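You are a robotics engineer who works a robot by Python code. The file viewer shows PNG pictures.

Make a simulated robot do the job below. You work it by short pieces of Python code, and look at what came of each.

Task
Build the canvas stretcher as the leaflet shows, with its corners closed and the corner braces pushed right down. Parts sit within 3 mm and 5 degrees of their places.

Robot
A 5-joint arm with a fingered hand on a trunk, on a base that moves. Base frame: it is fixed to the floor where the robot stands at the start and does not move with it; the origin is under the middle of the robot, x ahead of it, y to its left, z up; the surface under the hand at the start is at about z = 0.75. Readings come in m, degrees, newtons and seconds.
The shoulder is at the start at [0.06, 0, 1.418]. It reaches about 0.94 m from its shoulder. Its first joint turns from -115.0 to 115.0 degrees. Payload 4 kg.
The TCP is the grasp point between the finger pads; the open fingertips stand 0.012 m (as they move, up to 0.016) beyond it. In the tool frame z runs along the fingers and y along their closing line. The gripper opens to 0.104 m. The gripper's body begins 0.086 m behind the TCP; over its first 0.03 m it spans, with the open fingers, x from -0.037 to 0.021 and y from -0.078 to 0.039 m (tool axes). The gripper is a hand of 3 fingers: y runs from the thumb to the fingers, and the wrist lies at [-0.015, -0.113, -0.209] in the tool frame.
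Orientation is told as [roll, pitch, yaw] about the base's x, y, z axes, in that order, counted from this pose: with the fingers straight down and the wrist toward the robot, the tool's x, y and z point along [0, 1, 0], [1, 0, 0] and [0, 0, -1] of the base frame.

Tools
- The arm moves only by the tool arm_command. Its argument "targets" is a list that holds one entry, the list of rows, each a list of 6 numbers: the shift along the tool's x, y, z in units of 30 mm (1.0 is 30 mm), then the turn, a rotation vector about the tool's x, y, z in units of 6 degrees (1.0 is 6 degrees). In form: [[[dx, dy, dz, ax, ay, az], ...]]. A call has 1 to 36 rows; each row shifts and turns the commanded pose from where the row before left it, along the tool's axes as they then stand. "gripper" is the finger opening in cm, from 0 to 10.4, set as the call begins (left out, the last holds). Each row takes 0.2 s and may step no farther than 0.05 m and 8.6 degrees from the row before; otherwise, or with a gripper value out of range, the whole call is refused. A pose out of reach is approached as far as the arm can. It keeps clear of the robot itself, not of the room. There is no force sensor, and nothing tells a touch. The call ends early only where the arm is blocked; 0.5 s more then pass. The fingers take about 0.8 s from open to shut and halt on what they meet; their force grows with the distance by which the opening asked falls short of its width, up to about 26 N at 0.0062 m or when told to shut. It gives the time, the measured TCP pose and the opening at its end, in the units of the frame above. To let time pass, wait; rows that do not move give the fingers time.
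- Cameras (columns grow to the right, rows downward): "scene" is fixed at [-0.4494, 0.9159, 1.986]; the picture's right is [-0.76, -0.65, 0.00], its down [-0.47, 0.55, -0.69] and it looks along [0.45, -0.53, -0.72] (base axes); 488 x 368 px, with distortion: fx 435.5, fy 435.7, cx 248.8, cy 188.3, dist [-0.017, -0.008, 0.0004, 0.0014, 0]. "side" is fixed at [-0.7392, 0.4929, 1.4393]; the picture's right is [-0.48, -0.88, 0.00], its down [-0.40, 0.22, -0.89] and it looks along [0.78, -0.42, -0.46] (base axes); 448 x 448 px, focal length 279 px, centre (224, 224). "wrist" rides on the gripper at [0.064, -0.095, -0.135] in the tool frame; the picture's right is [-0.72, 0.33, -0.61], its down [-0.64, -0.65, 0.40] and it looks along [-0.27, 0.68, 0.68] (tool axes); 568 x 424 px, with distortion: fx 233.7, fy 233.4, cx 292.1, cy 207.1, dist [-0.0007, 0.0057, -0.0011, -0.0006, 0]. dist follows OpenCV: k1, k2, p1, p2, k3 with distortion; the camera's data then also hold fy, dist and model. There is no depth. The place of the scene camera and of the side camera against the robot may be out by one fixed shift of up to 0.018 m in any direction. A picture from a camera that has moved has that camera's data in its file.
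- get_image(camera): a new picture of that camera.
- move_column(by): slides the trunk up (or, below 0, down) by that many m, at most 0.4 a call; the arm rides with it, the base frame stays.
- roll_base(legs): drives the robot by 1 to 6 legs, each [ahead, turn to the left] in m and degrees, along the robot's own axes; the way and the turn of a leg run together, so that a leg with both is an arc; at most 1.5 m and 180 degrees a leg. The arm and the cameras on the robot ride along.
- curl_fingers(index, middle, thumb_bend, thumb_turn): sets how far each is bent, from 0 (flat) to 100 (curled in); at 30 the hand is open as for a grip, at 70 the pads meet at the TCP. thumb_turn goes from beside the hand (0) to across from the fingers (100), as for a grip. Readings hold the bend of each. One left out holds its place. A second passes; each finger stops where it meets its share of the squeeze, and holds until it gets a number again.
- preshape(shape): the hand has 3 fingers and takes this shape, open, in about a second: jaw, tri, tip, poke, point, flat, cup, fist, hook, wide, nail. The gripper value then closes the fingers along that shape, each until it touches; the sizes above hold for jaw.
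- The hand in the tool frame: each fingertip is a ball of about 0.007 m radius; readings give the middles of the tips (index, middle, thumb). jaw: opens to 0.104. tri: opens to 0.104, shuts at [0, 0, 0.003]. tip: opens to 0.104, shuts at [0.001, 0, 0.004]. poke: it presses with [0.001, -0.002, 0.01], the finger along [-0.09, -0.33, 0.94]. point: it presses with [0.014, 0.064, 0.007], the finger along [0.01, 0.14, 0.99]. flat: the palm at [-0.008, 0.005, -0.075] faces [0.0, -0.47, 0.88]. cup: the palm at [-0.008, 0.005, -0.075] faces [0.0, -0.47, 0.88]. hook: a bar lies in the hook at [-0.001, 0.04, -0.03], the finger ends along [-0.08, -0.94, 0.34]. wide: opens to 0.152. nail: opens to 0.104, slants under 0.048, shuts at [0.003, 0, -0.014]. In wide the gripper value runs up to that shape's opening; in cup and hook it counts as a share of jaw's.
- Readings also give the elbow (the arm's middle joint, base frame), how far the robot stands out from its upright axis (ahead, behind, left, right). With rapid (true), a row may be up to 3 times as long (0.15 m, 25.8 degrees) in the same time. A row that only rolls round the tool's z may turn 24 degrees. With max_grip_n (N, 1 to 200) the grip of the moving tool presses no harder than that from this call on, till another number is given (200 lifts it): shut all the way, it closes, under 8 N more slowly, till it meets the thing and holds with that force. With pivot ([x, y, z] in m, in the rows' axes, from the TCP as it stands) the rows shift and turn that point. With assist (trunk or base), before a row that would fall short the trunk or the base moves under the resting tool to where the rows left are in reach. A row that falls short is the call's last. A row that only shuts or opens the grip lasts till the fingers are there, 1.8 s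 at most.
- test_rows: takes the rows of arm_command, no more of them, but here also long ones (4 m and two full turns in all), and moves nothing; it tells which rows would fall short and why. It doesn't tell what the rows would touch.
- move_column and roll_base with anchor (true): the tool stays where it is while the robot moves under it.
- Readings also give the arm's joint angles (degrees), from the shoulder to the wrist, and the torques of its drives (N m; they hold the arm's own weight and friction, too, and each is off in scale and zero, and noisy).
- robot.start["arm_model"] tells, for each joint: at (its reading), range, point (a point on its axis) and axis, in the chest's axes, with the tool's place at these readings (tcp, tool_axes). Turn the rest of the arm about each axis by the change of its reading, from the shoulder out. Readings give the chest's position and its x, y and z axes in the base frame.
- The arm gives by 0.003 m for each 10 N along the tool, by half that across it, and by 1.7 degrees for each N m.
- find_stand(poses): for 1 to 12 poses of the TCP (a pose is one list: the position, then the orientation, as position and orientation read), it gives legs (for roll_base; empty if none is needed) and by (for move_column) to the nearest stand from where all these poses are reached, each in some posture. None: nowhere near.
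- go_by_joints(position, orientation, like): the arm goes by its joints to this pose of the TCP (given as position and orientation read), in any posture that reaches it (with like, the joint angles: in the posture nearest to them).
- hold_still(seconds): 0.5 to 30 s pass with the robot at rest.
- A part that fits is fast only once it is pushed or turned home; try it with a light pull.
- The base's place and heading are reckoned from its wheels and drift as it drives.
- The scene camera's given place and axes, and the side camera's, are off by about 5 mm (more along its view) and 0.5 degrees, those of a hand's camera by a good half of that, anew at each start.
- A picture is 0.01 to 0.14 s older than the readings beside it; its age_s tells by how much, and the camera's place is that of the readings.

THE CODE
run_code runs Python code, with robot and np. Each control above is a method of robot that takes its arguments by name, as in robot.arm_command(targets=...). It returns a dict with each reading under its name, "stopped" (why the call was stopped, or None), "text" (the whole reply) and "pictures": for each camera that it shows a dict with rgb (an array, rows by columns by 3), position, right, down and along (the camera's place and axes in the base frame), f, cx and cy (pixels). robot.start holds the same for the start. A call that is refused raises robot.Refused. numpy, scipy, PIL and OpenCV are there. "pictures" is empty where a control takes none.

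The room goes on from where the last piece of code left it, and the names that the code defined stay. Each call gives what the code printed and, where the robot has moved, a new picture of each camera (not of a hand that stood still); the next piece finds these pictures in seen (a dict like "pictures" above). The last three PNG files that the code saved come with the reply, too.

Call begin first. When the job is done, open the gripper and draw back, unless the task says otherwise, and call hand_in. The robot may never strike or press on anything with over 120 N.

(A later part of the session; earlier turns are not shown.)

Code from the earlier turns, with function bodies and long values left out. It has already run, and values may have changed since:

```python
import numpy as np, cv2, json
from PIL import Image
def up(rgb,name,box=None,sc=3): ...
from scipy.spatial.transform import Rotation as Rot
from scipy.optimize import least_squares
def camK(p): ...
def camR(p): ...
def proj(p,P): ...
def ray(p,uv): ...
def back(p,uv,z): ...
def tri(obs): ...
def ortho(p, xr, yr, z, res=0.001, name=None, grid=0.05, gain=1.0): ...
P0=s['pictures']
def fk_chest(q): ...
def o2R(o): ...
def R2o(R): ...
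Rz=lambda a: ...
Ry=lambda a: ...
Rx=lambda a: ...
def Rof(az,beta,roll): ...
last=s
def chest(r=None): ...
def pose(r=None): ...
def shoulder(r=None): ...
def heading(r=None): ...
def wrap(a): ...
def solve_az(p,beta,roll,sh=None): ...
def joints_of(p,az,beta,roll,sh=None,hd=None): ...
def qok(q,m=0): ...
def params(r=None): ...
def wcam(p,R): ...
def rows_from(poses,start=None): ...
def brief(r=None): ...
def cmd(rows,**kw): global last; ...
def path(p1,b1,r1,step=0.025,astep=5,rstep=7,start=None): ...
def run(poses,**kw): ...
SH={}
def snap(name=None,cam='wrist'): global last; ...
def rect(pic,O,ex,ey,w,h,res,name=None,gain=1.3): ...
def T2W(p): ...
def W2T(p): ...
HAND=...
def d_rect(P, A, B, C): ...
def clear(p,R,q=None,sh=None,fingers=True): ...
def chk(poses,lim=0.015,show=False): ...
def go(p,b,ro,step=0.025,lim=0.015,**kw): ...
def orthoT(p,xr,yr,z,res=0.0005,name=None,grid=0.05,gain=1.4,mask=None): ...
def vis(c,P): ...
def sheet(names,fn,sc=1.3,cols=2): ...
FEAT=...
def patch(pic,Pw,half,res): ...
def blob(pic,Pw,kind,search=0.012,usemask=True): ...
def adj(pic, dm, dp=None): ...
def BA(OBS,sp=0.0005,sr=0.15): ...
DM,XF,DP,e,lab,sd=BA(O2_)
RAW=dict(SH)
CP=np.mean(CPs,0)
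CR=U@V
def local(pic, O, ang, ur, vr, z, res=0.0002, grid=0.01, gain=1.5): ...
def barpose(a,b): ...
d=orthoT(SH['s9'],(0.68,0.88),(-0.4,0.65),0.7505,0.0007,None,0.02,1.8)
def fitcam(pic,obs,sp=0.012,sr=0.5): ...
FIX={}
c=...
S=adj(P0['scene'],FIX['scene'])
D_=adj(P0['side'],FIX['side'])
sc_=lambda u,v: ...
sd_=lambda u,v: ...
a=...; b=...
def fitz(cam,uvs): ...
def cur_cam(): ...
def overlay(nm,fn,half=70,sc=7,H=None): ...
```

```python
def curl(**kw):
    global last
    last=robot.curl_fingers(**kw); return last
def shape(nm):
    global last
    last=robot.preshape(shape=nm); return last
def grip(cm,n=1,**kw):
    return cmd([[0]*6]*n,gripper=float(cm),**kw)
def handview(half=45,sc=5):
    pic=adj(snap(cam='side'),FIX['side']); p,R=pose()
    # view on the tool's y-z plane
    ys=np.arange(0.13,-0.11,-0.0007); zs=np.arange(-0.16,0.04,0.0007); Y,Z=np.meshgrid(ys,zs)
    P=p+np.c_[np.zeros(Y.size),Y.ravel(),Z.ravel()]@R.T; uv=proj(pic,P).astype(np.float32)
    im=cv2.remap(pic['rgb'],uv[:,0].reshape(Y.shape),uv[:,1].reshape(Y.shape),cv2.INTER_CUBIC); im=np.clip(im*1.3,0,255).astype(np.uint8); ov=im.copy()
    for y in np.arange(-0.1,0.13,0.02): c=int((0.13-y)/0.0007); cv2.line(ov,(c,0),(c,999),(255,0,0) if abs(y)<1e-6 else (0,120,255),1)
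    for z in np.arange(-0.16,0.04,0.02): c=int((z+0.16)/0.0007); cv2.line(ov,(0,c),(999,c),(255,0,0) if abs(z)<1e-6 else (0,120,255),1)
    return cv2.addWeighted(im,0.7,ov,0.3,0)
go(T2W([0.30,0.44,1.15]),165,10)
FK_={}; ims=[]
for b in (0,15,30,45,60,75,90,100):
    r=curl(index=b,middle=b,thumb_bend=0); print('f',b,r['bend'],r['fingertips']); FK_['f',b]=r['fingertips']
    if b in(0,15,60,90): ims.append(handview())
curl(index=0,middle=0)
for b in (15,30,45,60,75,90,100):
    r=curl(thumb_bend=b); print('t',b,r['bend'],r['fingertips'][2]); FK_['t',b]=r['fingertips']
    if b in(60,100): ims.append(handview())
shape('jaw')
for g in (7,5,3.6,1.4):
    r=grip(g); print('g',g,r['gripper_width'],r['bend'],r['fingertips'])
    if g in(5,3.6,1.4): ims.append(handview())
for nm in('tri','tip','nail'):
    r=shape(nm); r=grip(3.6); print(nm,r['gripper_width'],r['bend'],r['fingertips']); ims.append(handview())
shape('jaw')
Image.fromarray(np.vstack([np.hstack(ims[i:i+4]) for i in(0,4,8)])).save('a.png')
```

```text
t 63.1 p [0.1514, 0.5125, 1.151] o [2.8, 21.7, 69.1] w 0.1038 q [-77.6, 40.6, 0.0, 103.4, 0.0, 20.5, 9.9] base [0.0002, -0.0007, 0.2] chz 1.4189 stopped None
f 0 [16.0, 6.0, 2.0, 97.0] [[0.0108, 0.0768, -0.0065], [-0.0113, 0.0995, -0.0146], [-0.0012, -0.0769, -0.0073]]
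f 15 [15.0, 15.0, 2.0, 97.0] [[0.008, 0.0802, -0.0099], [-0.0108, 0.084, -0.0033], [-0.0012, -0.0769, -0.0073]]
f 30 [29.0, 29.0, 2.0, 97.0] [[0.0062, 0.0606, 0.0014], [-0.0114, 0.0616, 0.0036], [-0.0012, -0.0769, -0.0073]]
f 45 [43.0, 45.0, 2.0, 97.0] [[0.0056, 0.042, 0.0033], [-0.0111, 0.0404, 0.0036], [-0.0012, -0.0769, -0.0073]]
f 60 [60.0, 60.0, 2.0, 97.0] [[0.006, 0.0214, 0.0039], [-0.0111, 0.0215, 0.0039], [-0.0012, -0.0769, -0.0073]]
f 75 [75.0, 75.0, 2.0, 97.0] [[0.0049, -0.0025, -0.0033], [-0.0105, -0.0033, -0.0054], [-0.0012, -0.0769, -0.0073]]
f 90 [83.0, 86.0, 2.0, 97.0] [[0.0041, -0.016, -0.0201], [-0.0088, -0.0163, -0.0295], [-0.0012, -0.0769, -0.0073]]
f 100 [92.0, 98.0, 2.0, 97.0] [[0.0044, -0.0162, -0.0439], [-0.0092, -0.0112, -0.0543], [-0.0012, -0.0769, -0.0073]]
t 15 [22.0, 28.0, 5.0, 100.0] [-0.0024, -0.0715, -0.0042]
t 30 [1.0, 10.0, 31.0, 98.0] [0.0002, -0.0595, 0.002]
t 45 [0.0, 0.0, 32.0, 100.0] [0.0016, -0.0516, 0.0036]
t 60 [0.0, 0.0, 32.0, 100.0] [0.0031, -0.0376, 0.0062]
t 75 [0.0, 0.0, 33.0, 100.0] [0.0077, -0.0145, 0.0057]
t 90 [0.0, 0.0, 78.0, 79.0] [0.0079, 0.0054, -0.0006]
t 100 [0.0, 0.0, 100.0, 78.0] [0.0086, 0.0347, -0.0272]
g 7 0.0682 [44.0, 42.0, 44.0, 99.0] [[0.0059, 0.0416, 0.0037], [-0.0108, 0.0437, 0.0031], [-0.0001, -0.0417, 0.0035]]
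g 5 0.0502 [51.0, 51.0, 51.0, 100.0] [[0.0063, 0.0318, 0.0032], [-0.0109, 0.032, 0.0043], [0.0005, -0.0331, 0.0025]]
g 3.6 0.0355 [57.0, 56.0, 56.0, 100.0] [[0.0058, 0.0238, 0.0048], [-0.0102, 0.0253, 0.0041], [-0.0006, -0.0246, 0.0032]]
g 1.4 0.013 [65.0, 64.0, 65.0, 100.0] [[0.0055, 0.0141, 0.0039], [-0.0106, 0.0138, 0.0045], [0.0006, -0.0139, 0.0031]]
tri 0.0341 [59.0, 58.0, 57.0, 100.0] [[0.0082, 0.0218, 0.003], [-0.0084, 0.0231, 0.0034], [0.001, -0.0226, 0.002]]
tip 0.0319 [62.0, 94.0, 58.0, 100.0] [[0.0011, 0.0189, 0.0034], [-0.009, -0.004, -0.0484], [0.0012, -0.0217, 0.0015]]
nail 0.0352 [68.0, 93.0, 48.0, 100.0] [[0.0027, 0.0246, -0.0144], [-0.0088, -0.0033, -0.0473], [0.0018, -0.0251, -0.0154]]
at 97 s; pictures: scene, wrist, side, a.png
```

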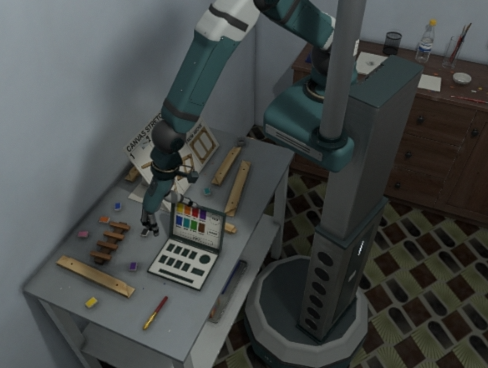

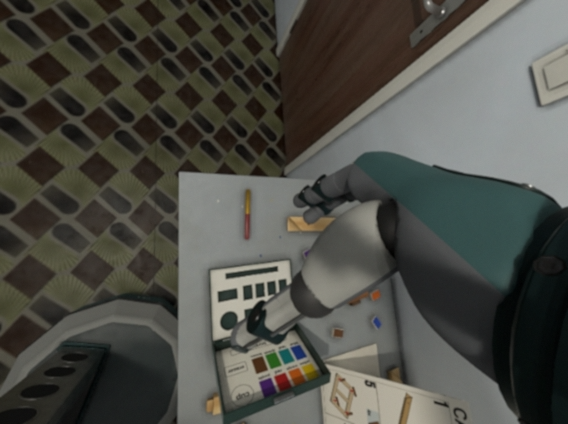

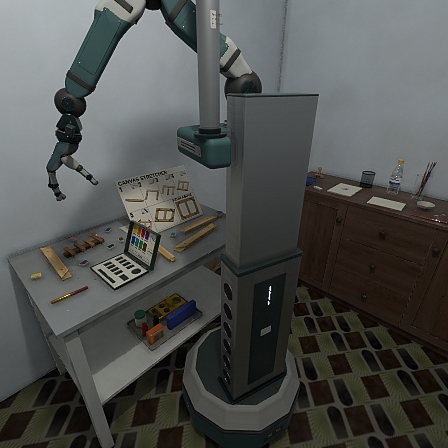

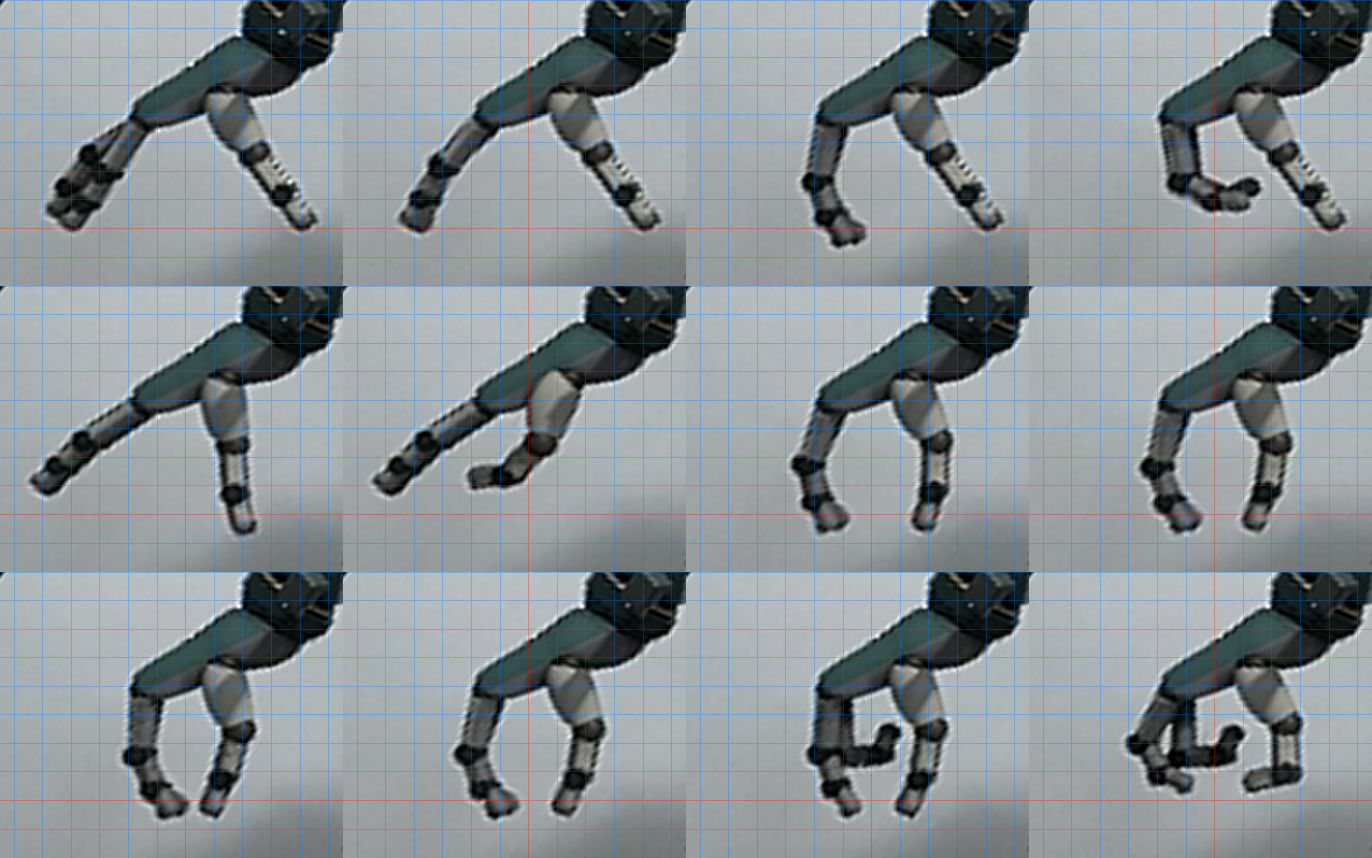

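```python
def tcp_from_cam(c):
    Rt=camR(c).T@CR; return c['position']-Rt@CP,Rt
A_=[];B_=[];C_=[]
for i in range(6):
    cmd([[0]*6]); pic=snap(); p_,R_=pose(); pc,Rc=tcp_from_cam(adj(pic,DM)); A_.append(np.r_[p_*1000,last['orientation']]); B_.append(np.r_[pc*1000,R2o(Rc)]); C_.append(np.r_[last['chest position'],last['robot x, y, heading']])
print(np.array(A_));print(np.array(B_));print(np.array(C_))
def crop(n,Pt,half=40,sc=6,gain=1.8):
    pic=SH[n] if isinstance(n,str) else n
    c=proj(pic,[T2W(Pt)])[0]; x0,y0=int(c[0]-half),int(c[1]-half)
    im=np.array(Image.fromarray(np.clip(pic['rgb']*float(gain),0,255).astype(np.uint8)).crop((x0,y0,x0+2*half,y0+2*half)).resize((2*half*sc,)*2,Image.BICUBIC))
    return im,(x0,y0)
def plane_view(pic,O,eu,ev,ur,vr,res=0.0005,grid=0.02,gain=1.6,lab=(0,0)):
    us=np.arange(ur[0],ur[1],res); vs=np.arange(vr[1],vr[0],-res); U,V=np.meshgrid(us,vs)
    P=np.array(O)+U.ravel()[:,None]*np.array(eu)+V.ravel()[:,None]*np.array(ev)
    uv=proj(pic,T2W(P)).astype(np.float32)
    im=cv2.remap(pic['rgb'],uv[:,0].reshape(U.shape),uv[:,1].reshape(U.shape),cv2.INTER_CUBIC); im=np.clip(im*float(gain),0,255).astype(np.uint8)
    if grid:
        ov=im.copy()
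        for u in np.arange(np.ceil(ur[0]/grid),np.floor(ur[1]/grid)+1)*grid:
            x=int(round((u-ur[0])/res)); cv2.line(ov,(x,0),(x,im.shape[0]),(0,255,255),1)
            for I in(im,ov): cv2.putText(I,'%d'%round(u*1000),(x+1,10),0,0.33,(255,60,0),1)
        for v in np.arange(np.ceil(vr[0]/grid),np.floor(vr[1]/grid)+1)*grid:
            y=int(round((vr[1]-v)/res)); cv2.line(ov,(0,y),(im.shape[1],y),(0,255,255),1)
            for I in(im,ov): cv2.putText(I,'%d'%round(v*1000),(1,y-1),0,0.33,(255,60,0),1)
        im=cv2.addWeighted(im,0.75,ov,0.25,0)
    return im
def save(ims,fn,cols=None):
    cols=cols or len(ims); ims=list(ims); h=max(i.shape[0] for i in ims); w=max(i.shape[1] for i in ims)
    ims=[np.pad(i,((0,h-i.shape[0]+3),(0,w-i.shape[1]+3),(0,0))) for i in ims]
    while len(ims)%cols: ims.append(ims[0]*0)
    Image.fromarray(np.vstack([np.hstack(ims[i:i+cols]) for i in range(0,len(ims),cols)])).save(fn)
save([plane_view(c,(0.83,0,0),(0,1,0),(0,0,1),(0.0,0.2),(0.72,0.92),0.0004) for c in(SH['s6'],SH['s7'],SH['s5'],SH['s9'],SH['s8'],S)],'a.png',3)
save([plane_view(c,(0,0.157,0),(1,0,0),(0,0,1),(0.5,0.76),(0.73,1.05),0.0006) for c in(SH['s7'],SH['s9'],SH['s10'])]+[plane_view(c,(0,0.078,0),(1,0,0),(0,0,1),(0.5,0.76),(0.73,1.05),0.0006,gain=2.2) for c in(SH['s6'],SH['s7'],SH['s9'])],'b.png',3)
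```

```text
[[ 151.7  512.9 1150.8    2.7   21.8   69.2]
 [ 151.7  512.9 1150.8    2.7   21.8   69.2]
 [ 151.7  512.9 1150.8    2.7   21.8   69.2]
 [ 151.7  512.9 1150.8    2.7   21.8   69.2]
 [ 151.7  512.9 1150.8    2.7   21.8   69.2]
 [ 151.7  512.9 1150.8    2.7   21.8   69.2]]
[[ 151.3154  513.3457 1151.0372    2.6549   21.7997   69.0953]
 [ 151.3154  513.3457 1151.0372    2.6549   21.7997   69.0953]
 [ 151.3154  513.3457 1151.0372    2.6549   21.7997   69.0953]
 [ 151.3154  513.3457 1151.0372    2.6549   21.7997   69.0953]
 [ 151.3154  513.3457 1151.0372    2.6549   21.7997   69.0953]
 [ 151.316   513.3457 1151.0372    2.6537   21.7993   69.0955]]
[[ 0.0003  0.0007  1.419   0.0002 -0.0007  0.2   ]
 [ 0.0003  0.0007  1.419   0.0002 -0.0007  0.2   ]
 [ 0.0003  0.0007  1.419   0.0002 -0.0007  0.2   ]
 [ 0.0003  0.0007  1.419   0.0002 -0.0007  0.2   ]
 [ 0.0003  0.0007  1.419   0.0002 -0.0007  0.2   ]
 [ 0.0003  0.0007  1.419   0.0002 -0.0007  0.2   ]]
at 99 s; pictures: scene, wrist, side, a.png, b.png
```

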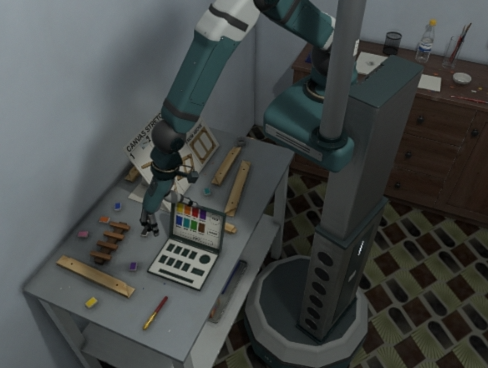

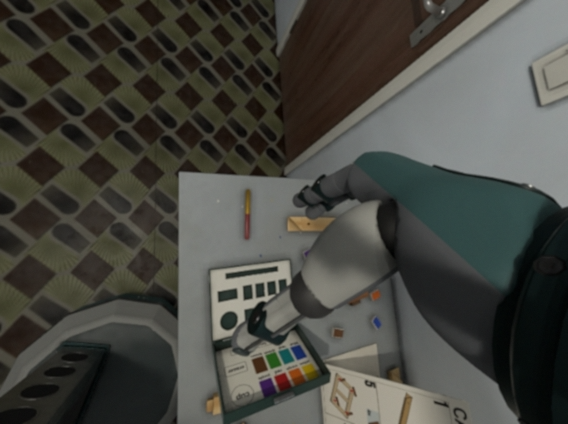

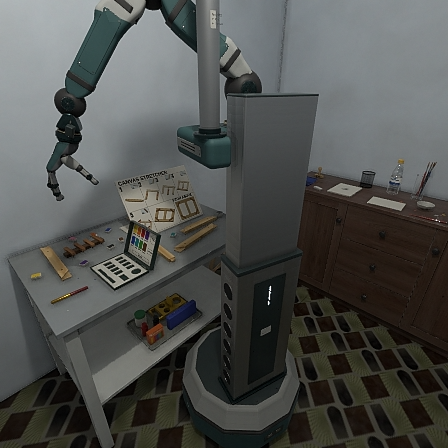

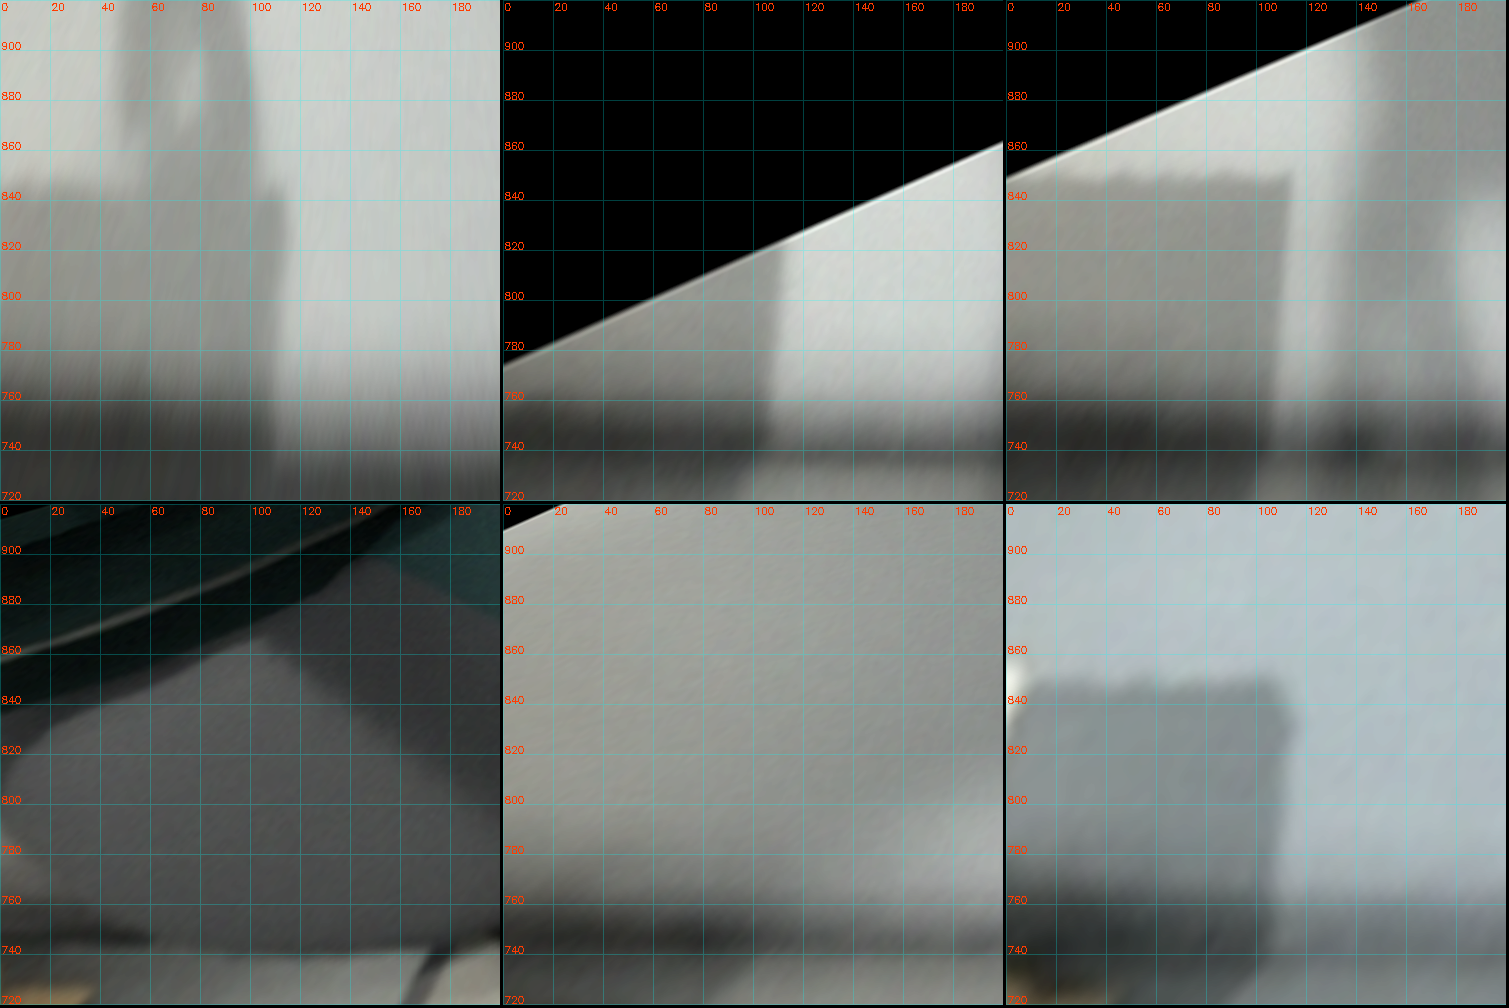

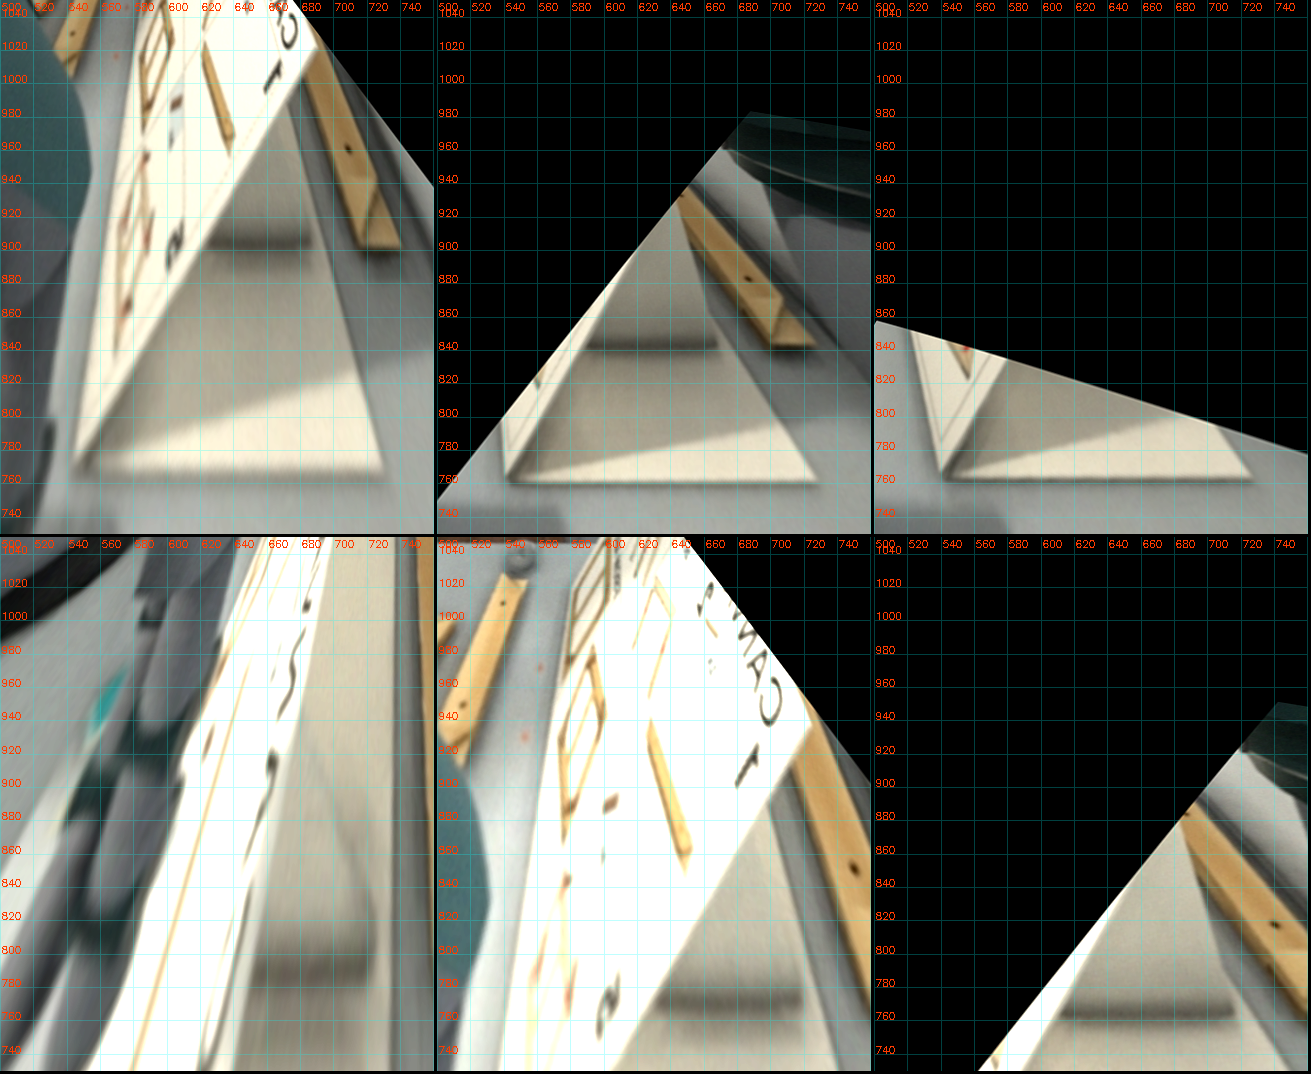

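```python
def top(pic,xr,yr,z,res=0.0005,grid=0.02,gain=1.6):
    # picture right = -Y (labels show -Y), up = +X
    return plane_view(pic,(0,0,z),(0,-1,0),(1,0,0),(-yr[1],-yr[0]),xr,res,grid,gain)
save([top(SH[n],(0.43,0.56),(-0.36,0.24),0.7505,0.0004,0.02) for n in('s12','s2','s15','s1')],'a.png',1)
def click(lst):
    X,e=tri([(SH[n] if isinstance(n,str) else n,uv) for n,uv in lst]); return W2T(X),np.round(np.array(e),1).tolist()
def refine_corner(pic,Pt,w=4):
    g=cv2.cvtColor(pic['rgb'],cv2.COLOR_RGB2GRAY); c=proj(pic,[T2W(Pt)]).astype(np.float32).reshape(-1,1,2)
    return cv2.cornerSubPix(g,c,(w,w),(-1,-1),(3,40,0.01))[0,0]
ims=[]
for Pt,ns in(([0.68,0.163,1.017],['l3','l2','s6','s5']),([0.68,-0.26,1.017],['l1','s15','l3']),([0.48,0.19,0.897],['s11','s3','s4']),([0.288,0.18,0.897],['s11','s3','s2'])):
    for n in ns:
        im,o=crop(n,Pt,20,8,1.4); cv2.putText(im,'%s %d %d'%(n,*o),(2,14),0,0.5,(255,0,0),1); cv2.drawMarker(im,tuple(int(v) for v in (proj(SH[n],[T2W(Pt)])[0]-o+0.5)*8),(255,0,0),0,10); ims.append(im)
save(ims,'b.png',5)
for z in(0.45,0.5):
    print(z,W2T(back(SH['s13'],[((386)/1.3,(1030-551)/1.3),(430/1.3,(1027-551)/1.3),(463/1.3,(985-551)/1.3)],z)),W2T(back(SH['s12'],[((1183-738)/1.3,50/1.3),((1160-738)/1.3,5/1.3),((1178-738)/1.3,80/1.3)],z)))
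```

```text
0.45 [[ 0.4596 -0.663   0.45  ]
 [ 0.5713 -0.721   0.45  ]
 [ 0.6898 -0.6607  0.45  ]] [[ 0.4768 -0.6703  0.45  ]
 [ 0.5779 -0.6918  0.45  ]
 [ 0.4391 -0.612   0.45  ]]
0.5 [[ 0.4486 -0.6152  0.5   ]
 [ 0.5515 -0.6686  0.5   ]
 [ 0.6605 -0.6131  0.5   ]] [[ 0.4738 -0.6263  0.5   ]
 [ 0.5673 -0.6462  0.5   ]
 [ 0.4389 -0.5724  0.5   ]]
at 99 s; pictures: a.png, b.png
```

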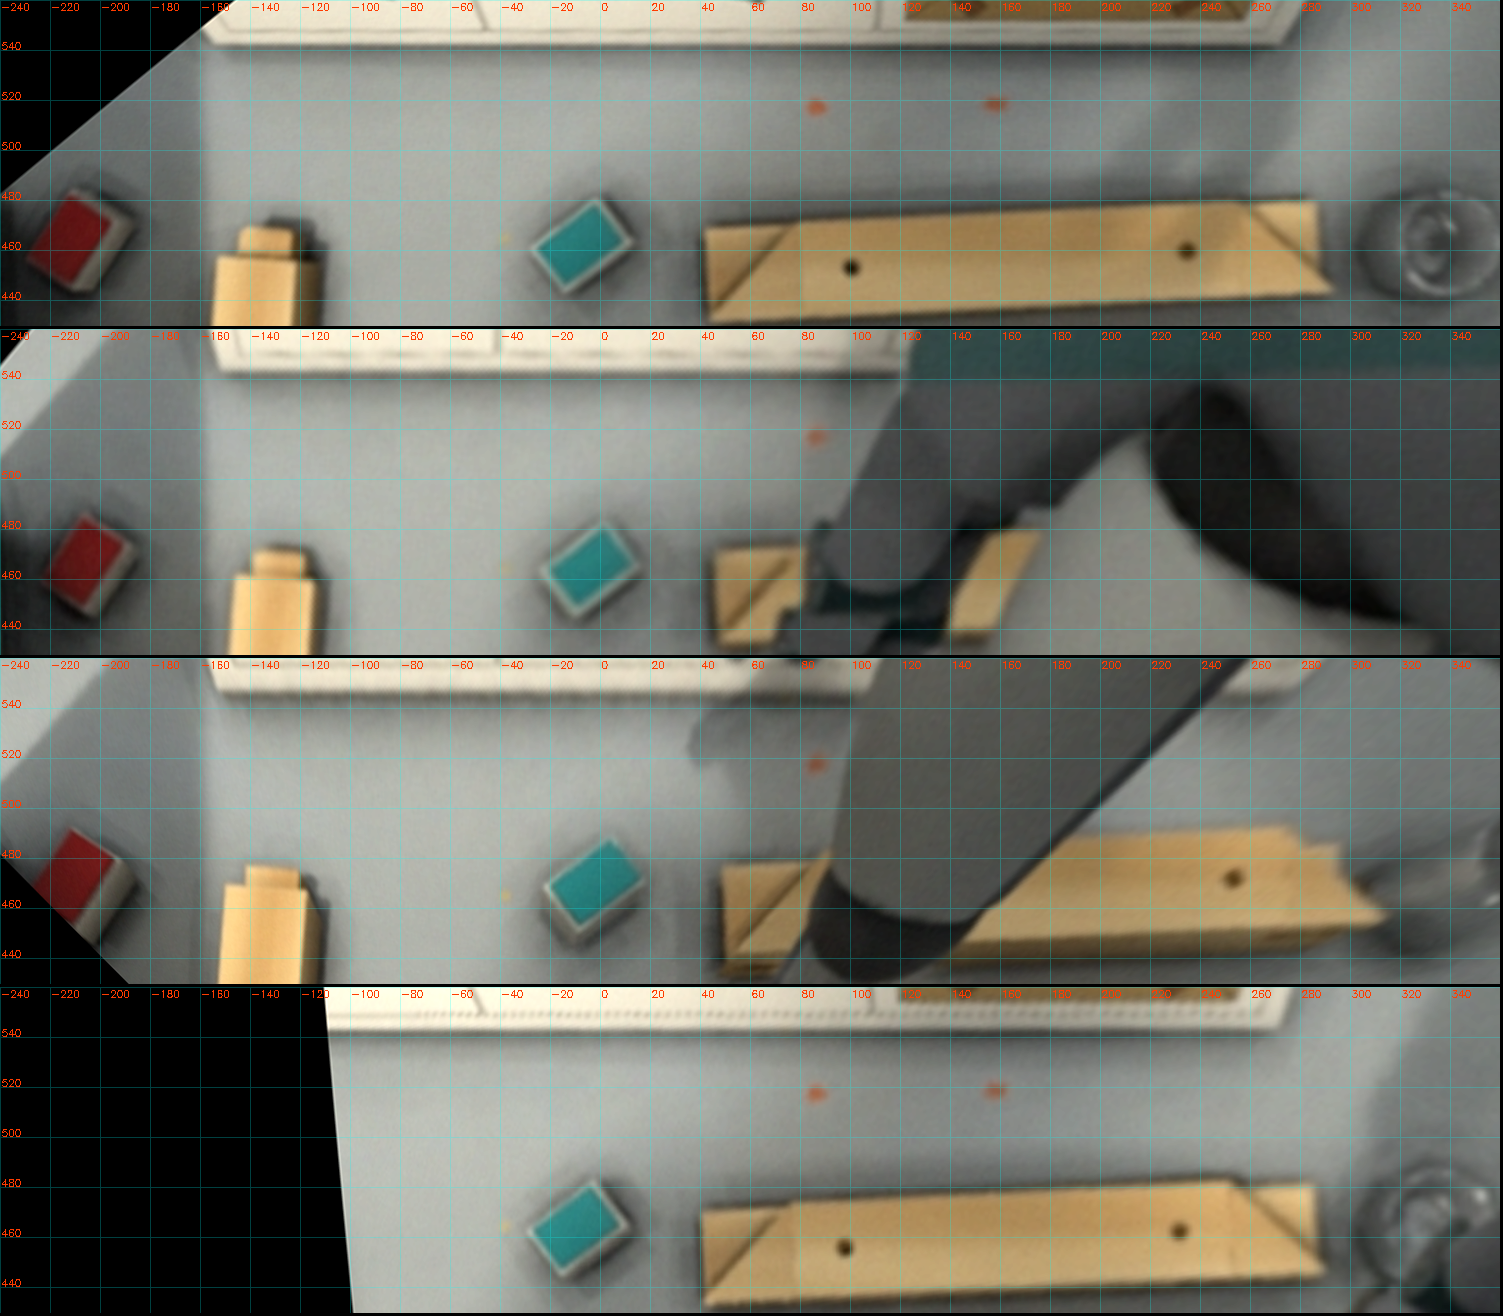

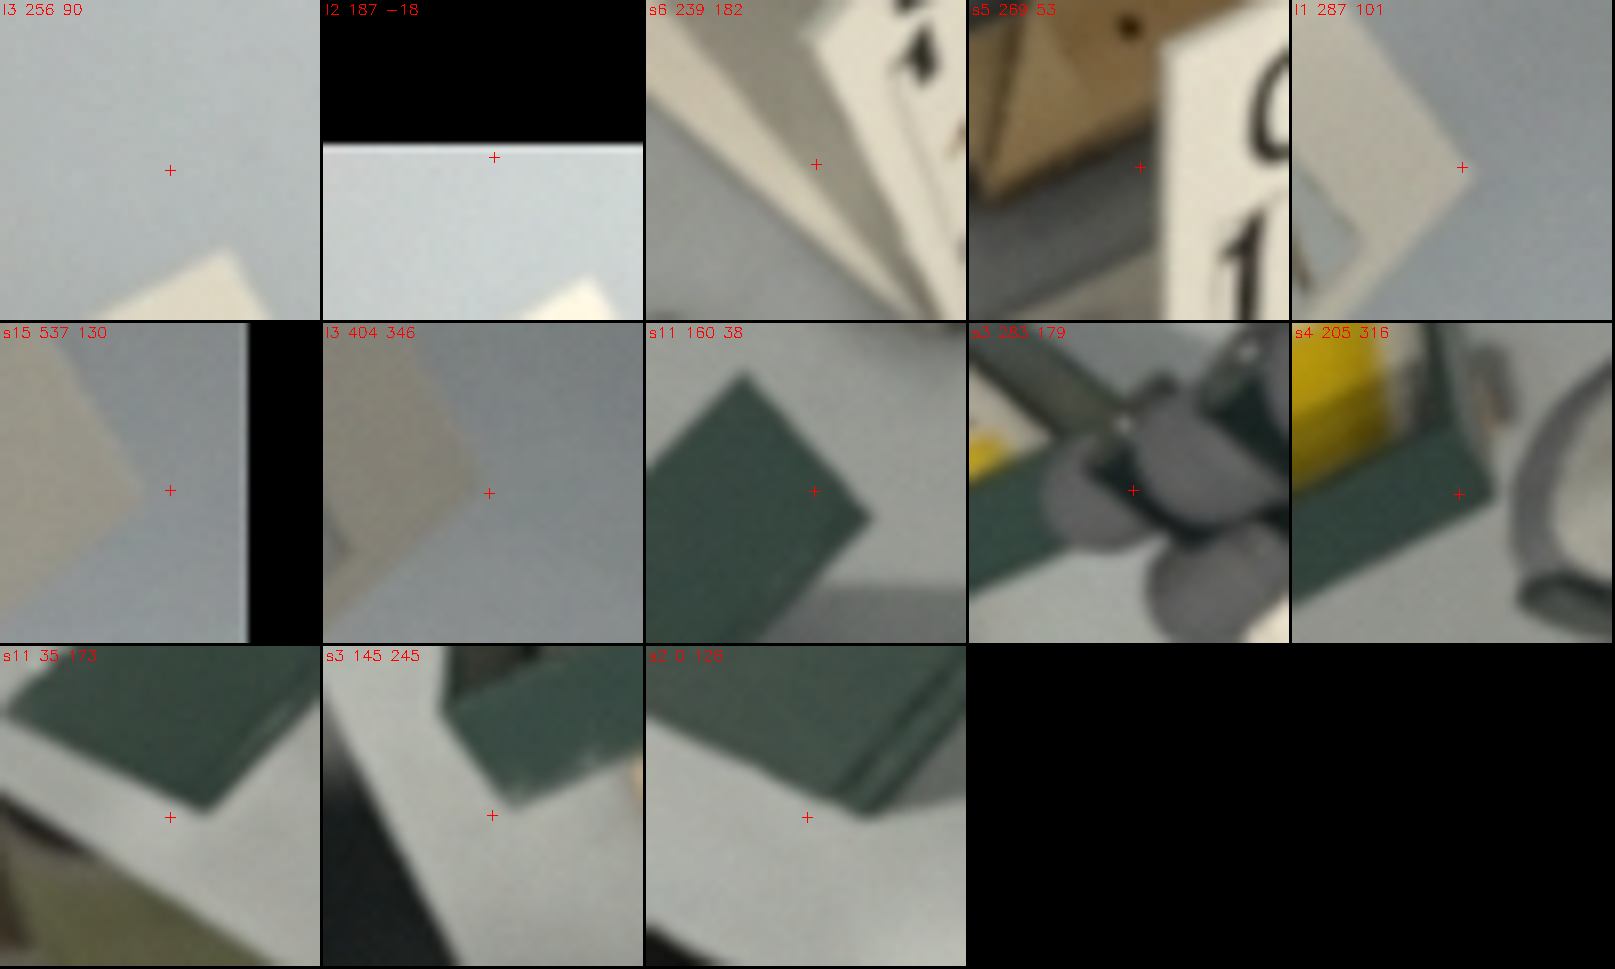

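```python
f8=lambda x0,y0,u,v:(x0+u/8-0.5,y0+v/8-0.5)
print('TL',click([('l3',f8(256,90,228,247)),('l2',f8(187,-18,269,274)),('s6',f8(239,182,162,35)),('s5',f8(269,53,194,45))]))
print('TR',click([('l1',f8(287,101,185,175)),('s15',f8(537,130,146,174)),('l3',f8(404,346,160,164))]))
print('lid far',click([('s11',f8(160,38,229,195)),('s4',f8(205,316,205,174))]))
print('lid near',click([('s11',f8(35,173,205,171)),('s3',f8(145,245,189,164)),('s2',f8(0,125,222,177))]))
save([top(SH['s4'],(0.44,0.83),(0.14,0.64),0.7635,0.0005,0.02),top(SH['s7'],(0.44,0.83),(0.14,0.64),0.7635,0.0005,0.02)],'a.png',1)
ims=[]
for n in('s9','s8','s3','s7','s10'):
    ims.append(top(SH[n],(0.60,0.72),(0.26,0.46),0.777,0.0003,0.01))
ims.append(top(SH['l3'],(0.60,0.72),(0.26,0.46),0.777,0.0003,0.01))
save(ims,'b.png',2)
```

```text
TL (array([0.6923, 0.1511, 1.0167]), [[-0.0, -0.3], [-0.3, 0.1], [-0.3, -0.2], [0.5, -0.1]])
TR (array([ 0.6894, -0.268 ,  1.0156]), [[-0.3, 0.0], [0.1, 0.5], [0.3, -0.5]])
lid far (array([0.4844, 0.1844, 0.8931]), [[-0.2, 0.1], [0.2, -0.0]])
lid near (array([0.2897, 0.1787, 0.8936]), [[0.5, -0.4], [0.1, 0.1], [-0.7, 0.5]])
at 99 s; pictures: a.png, b.png
```

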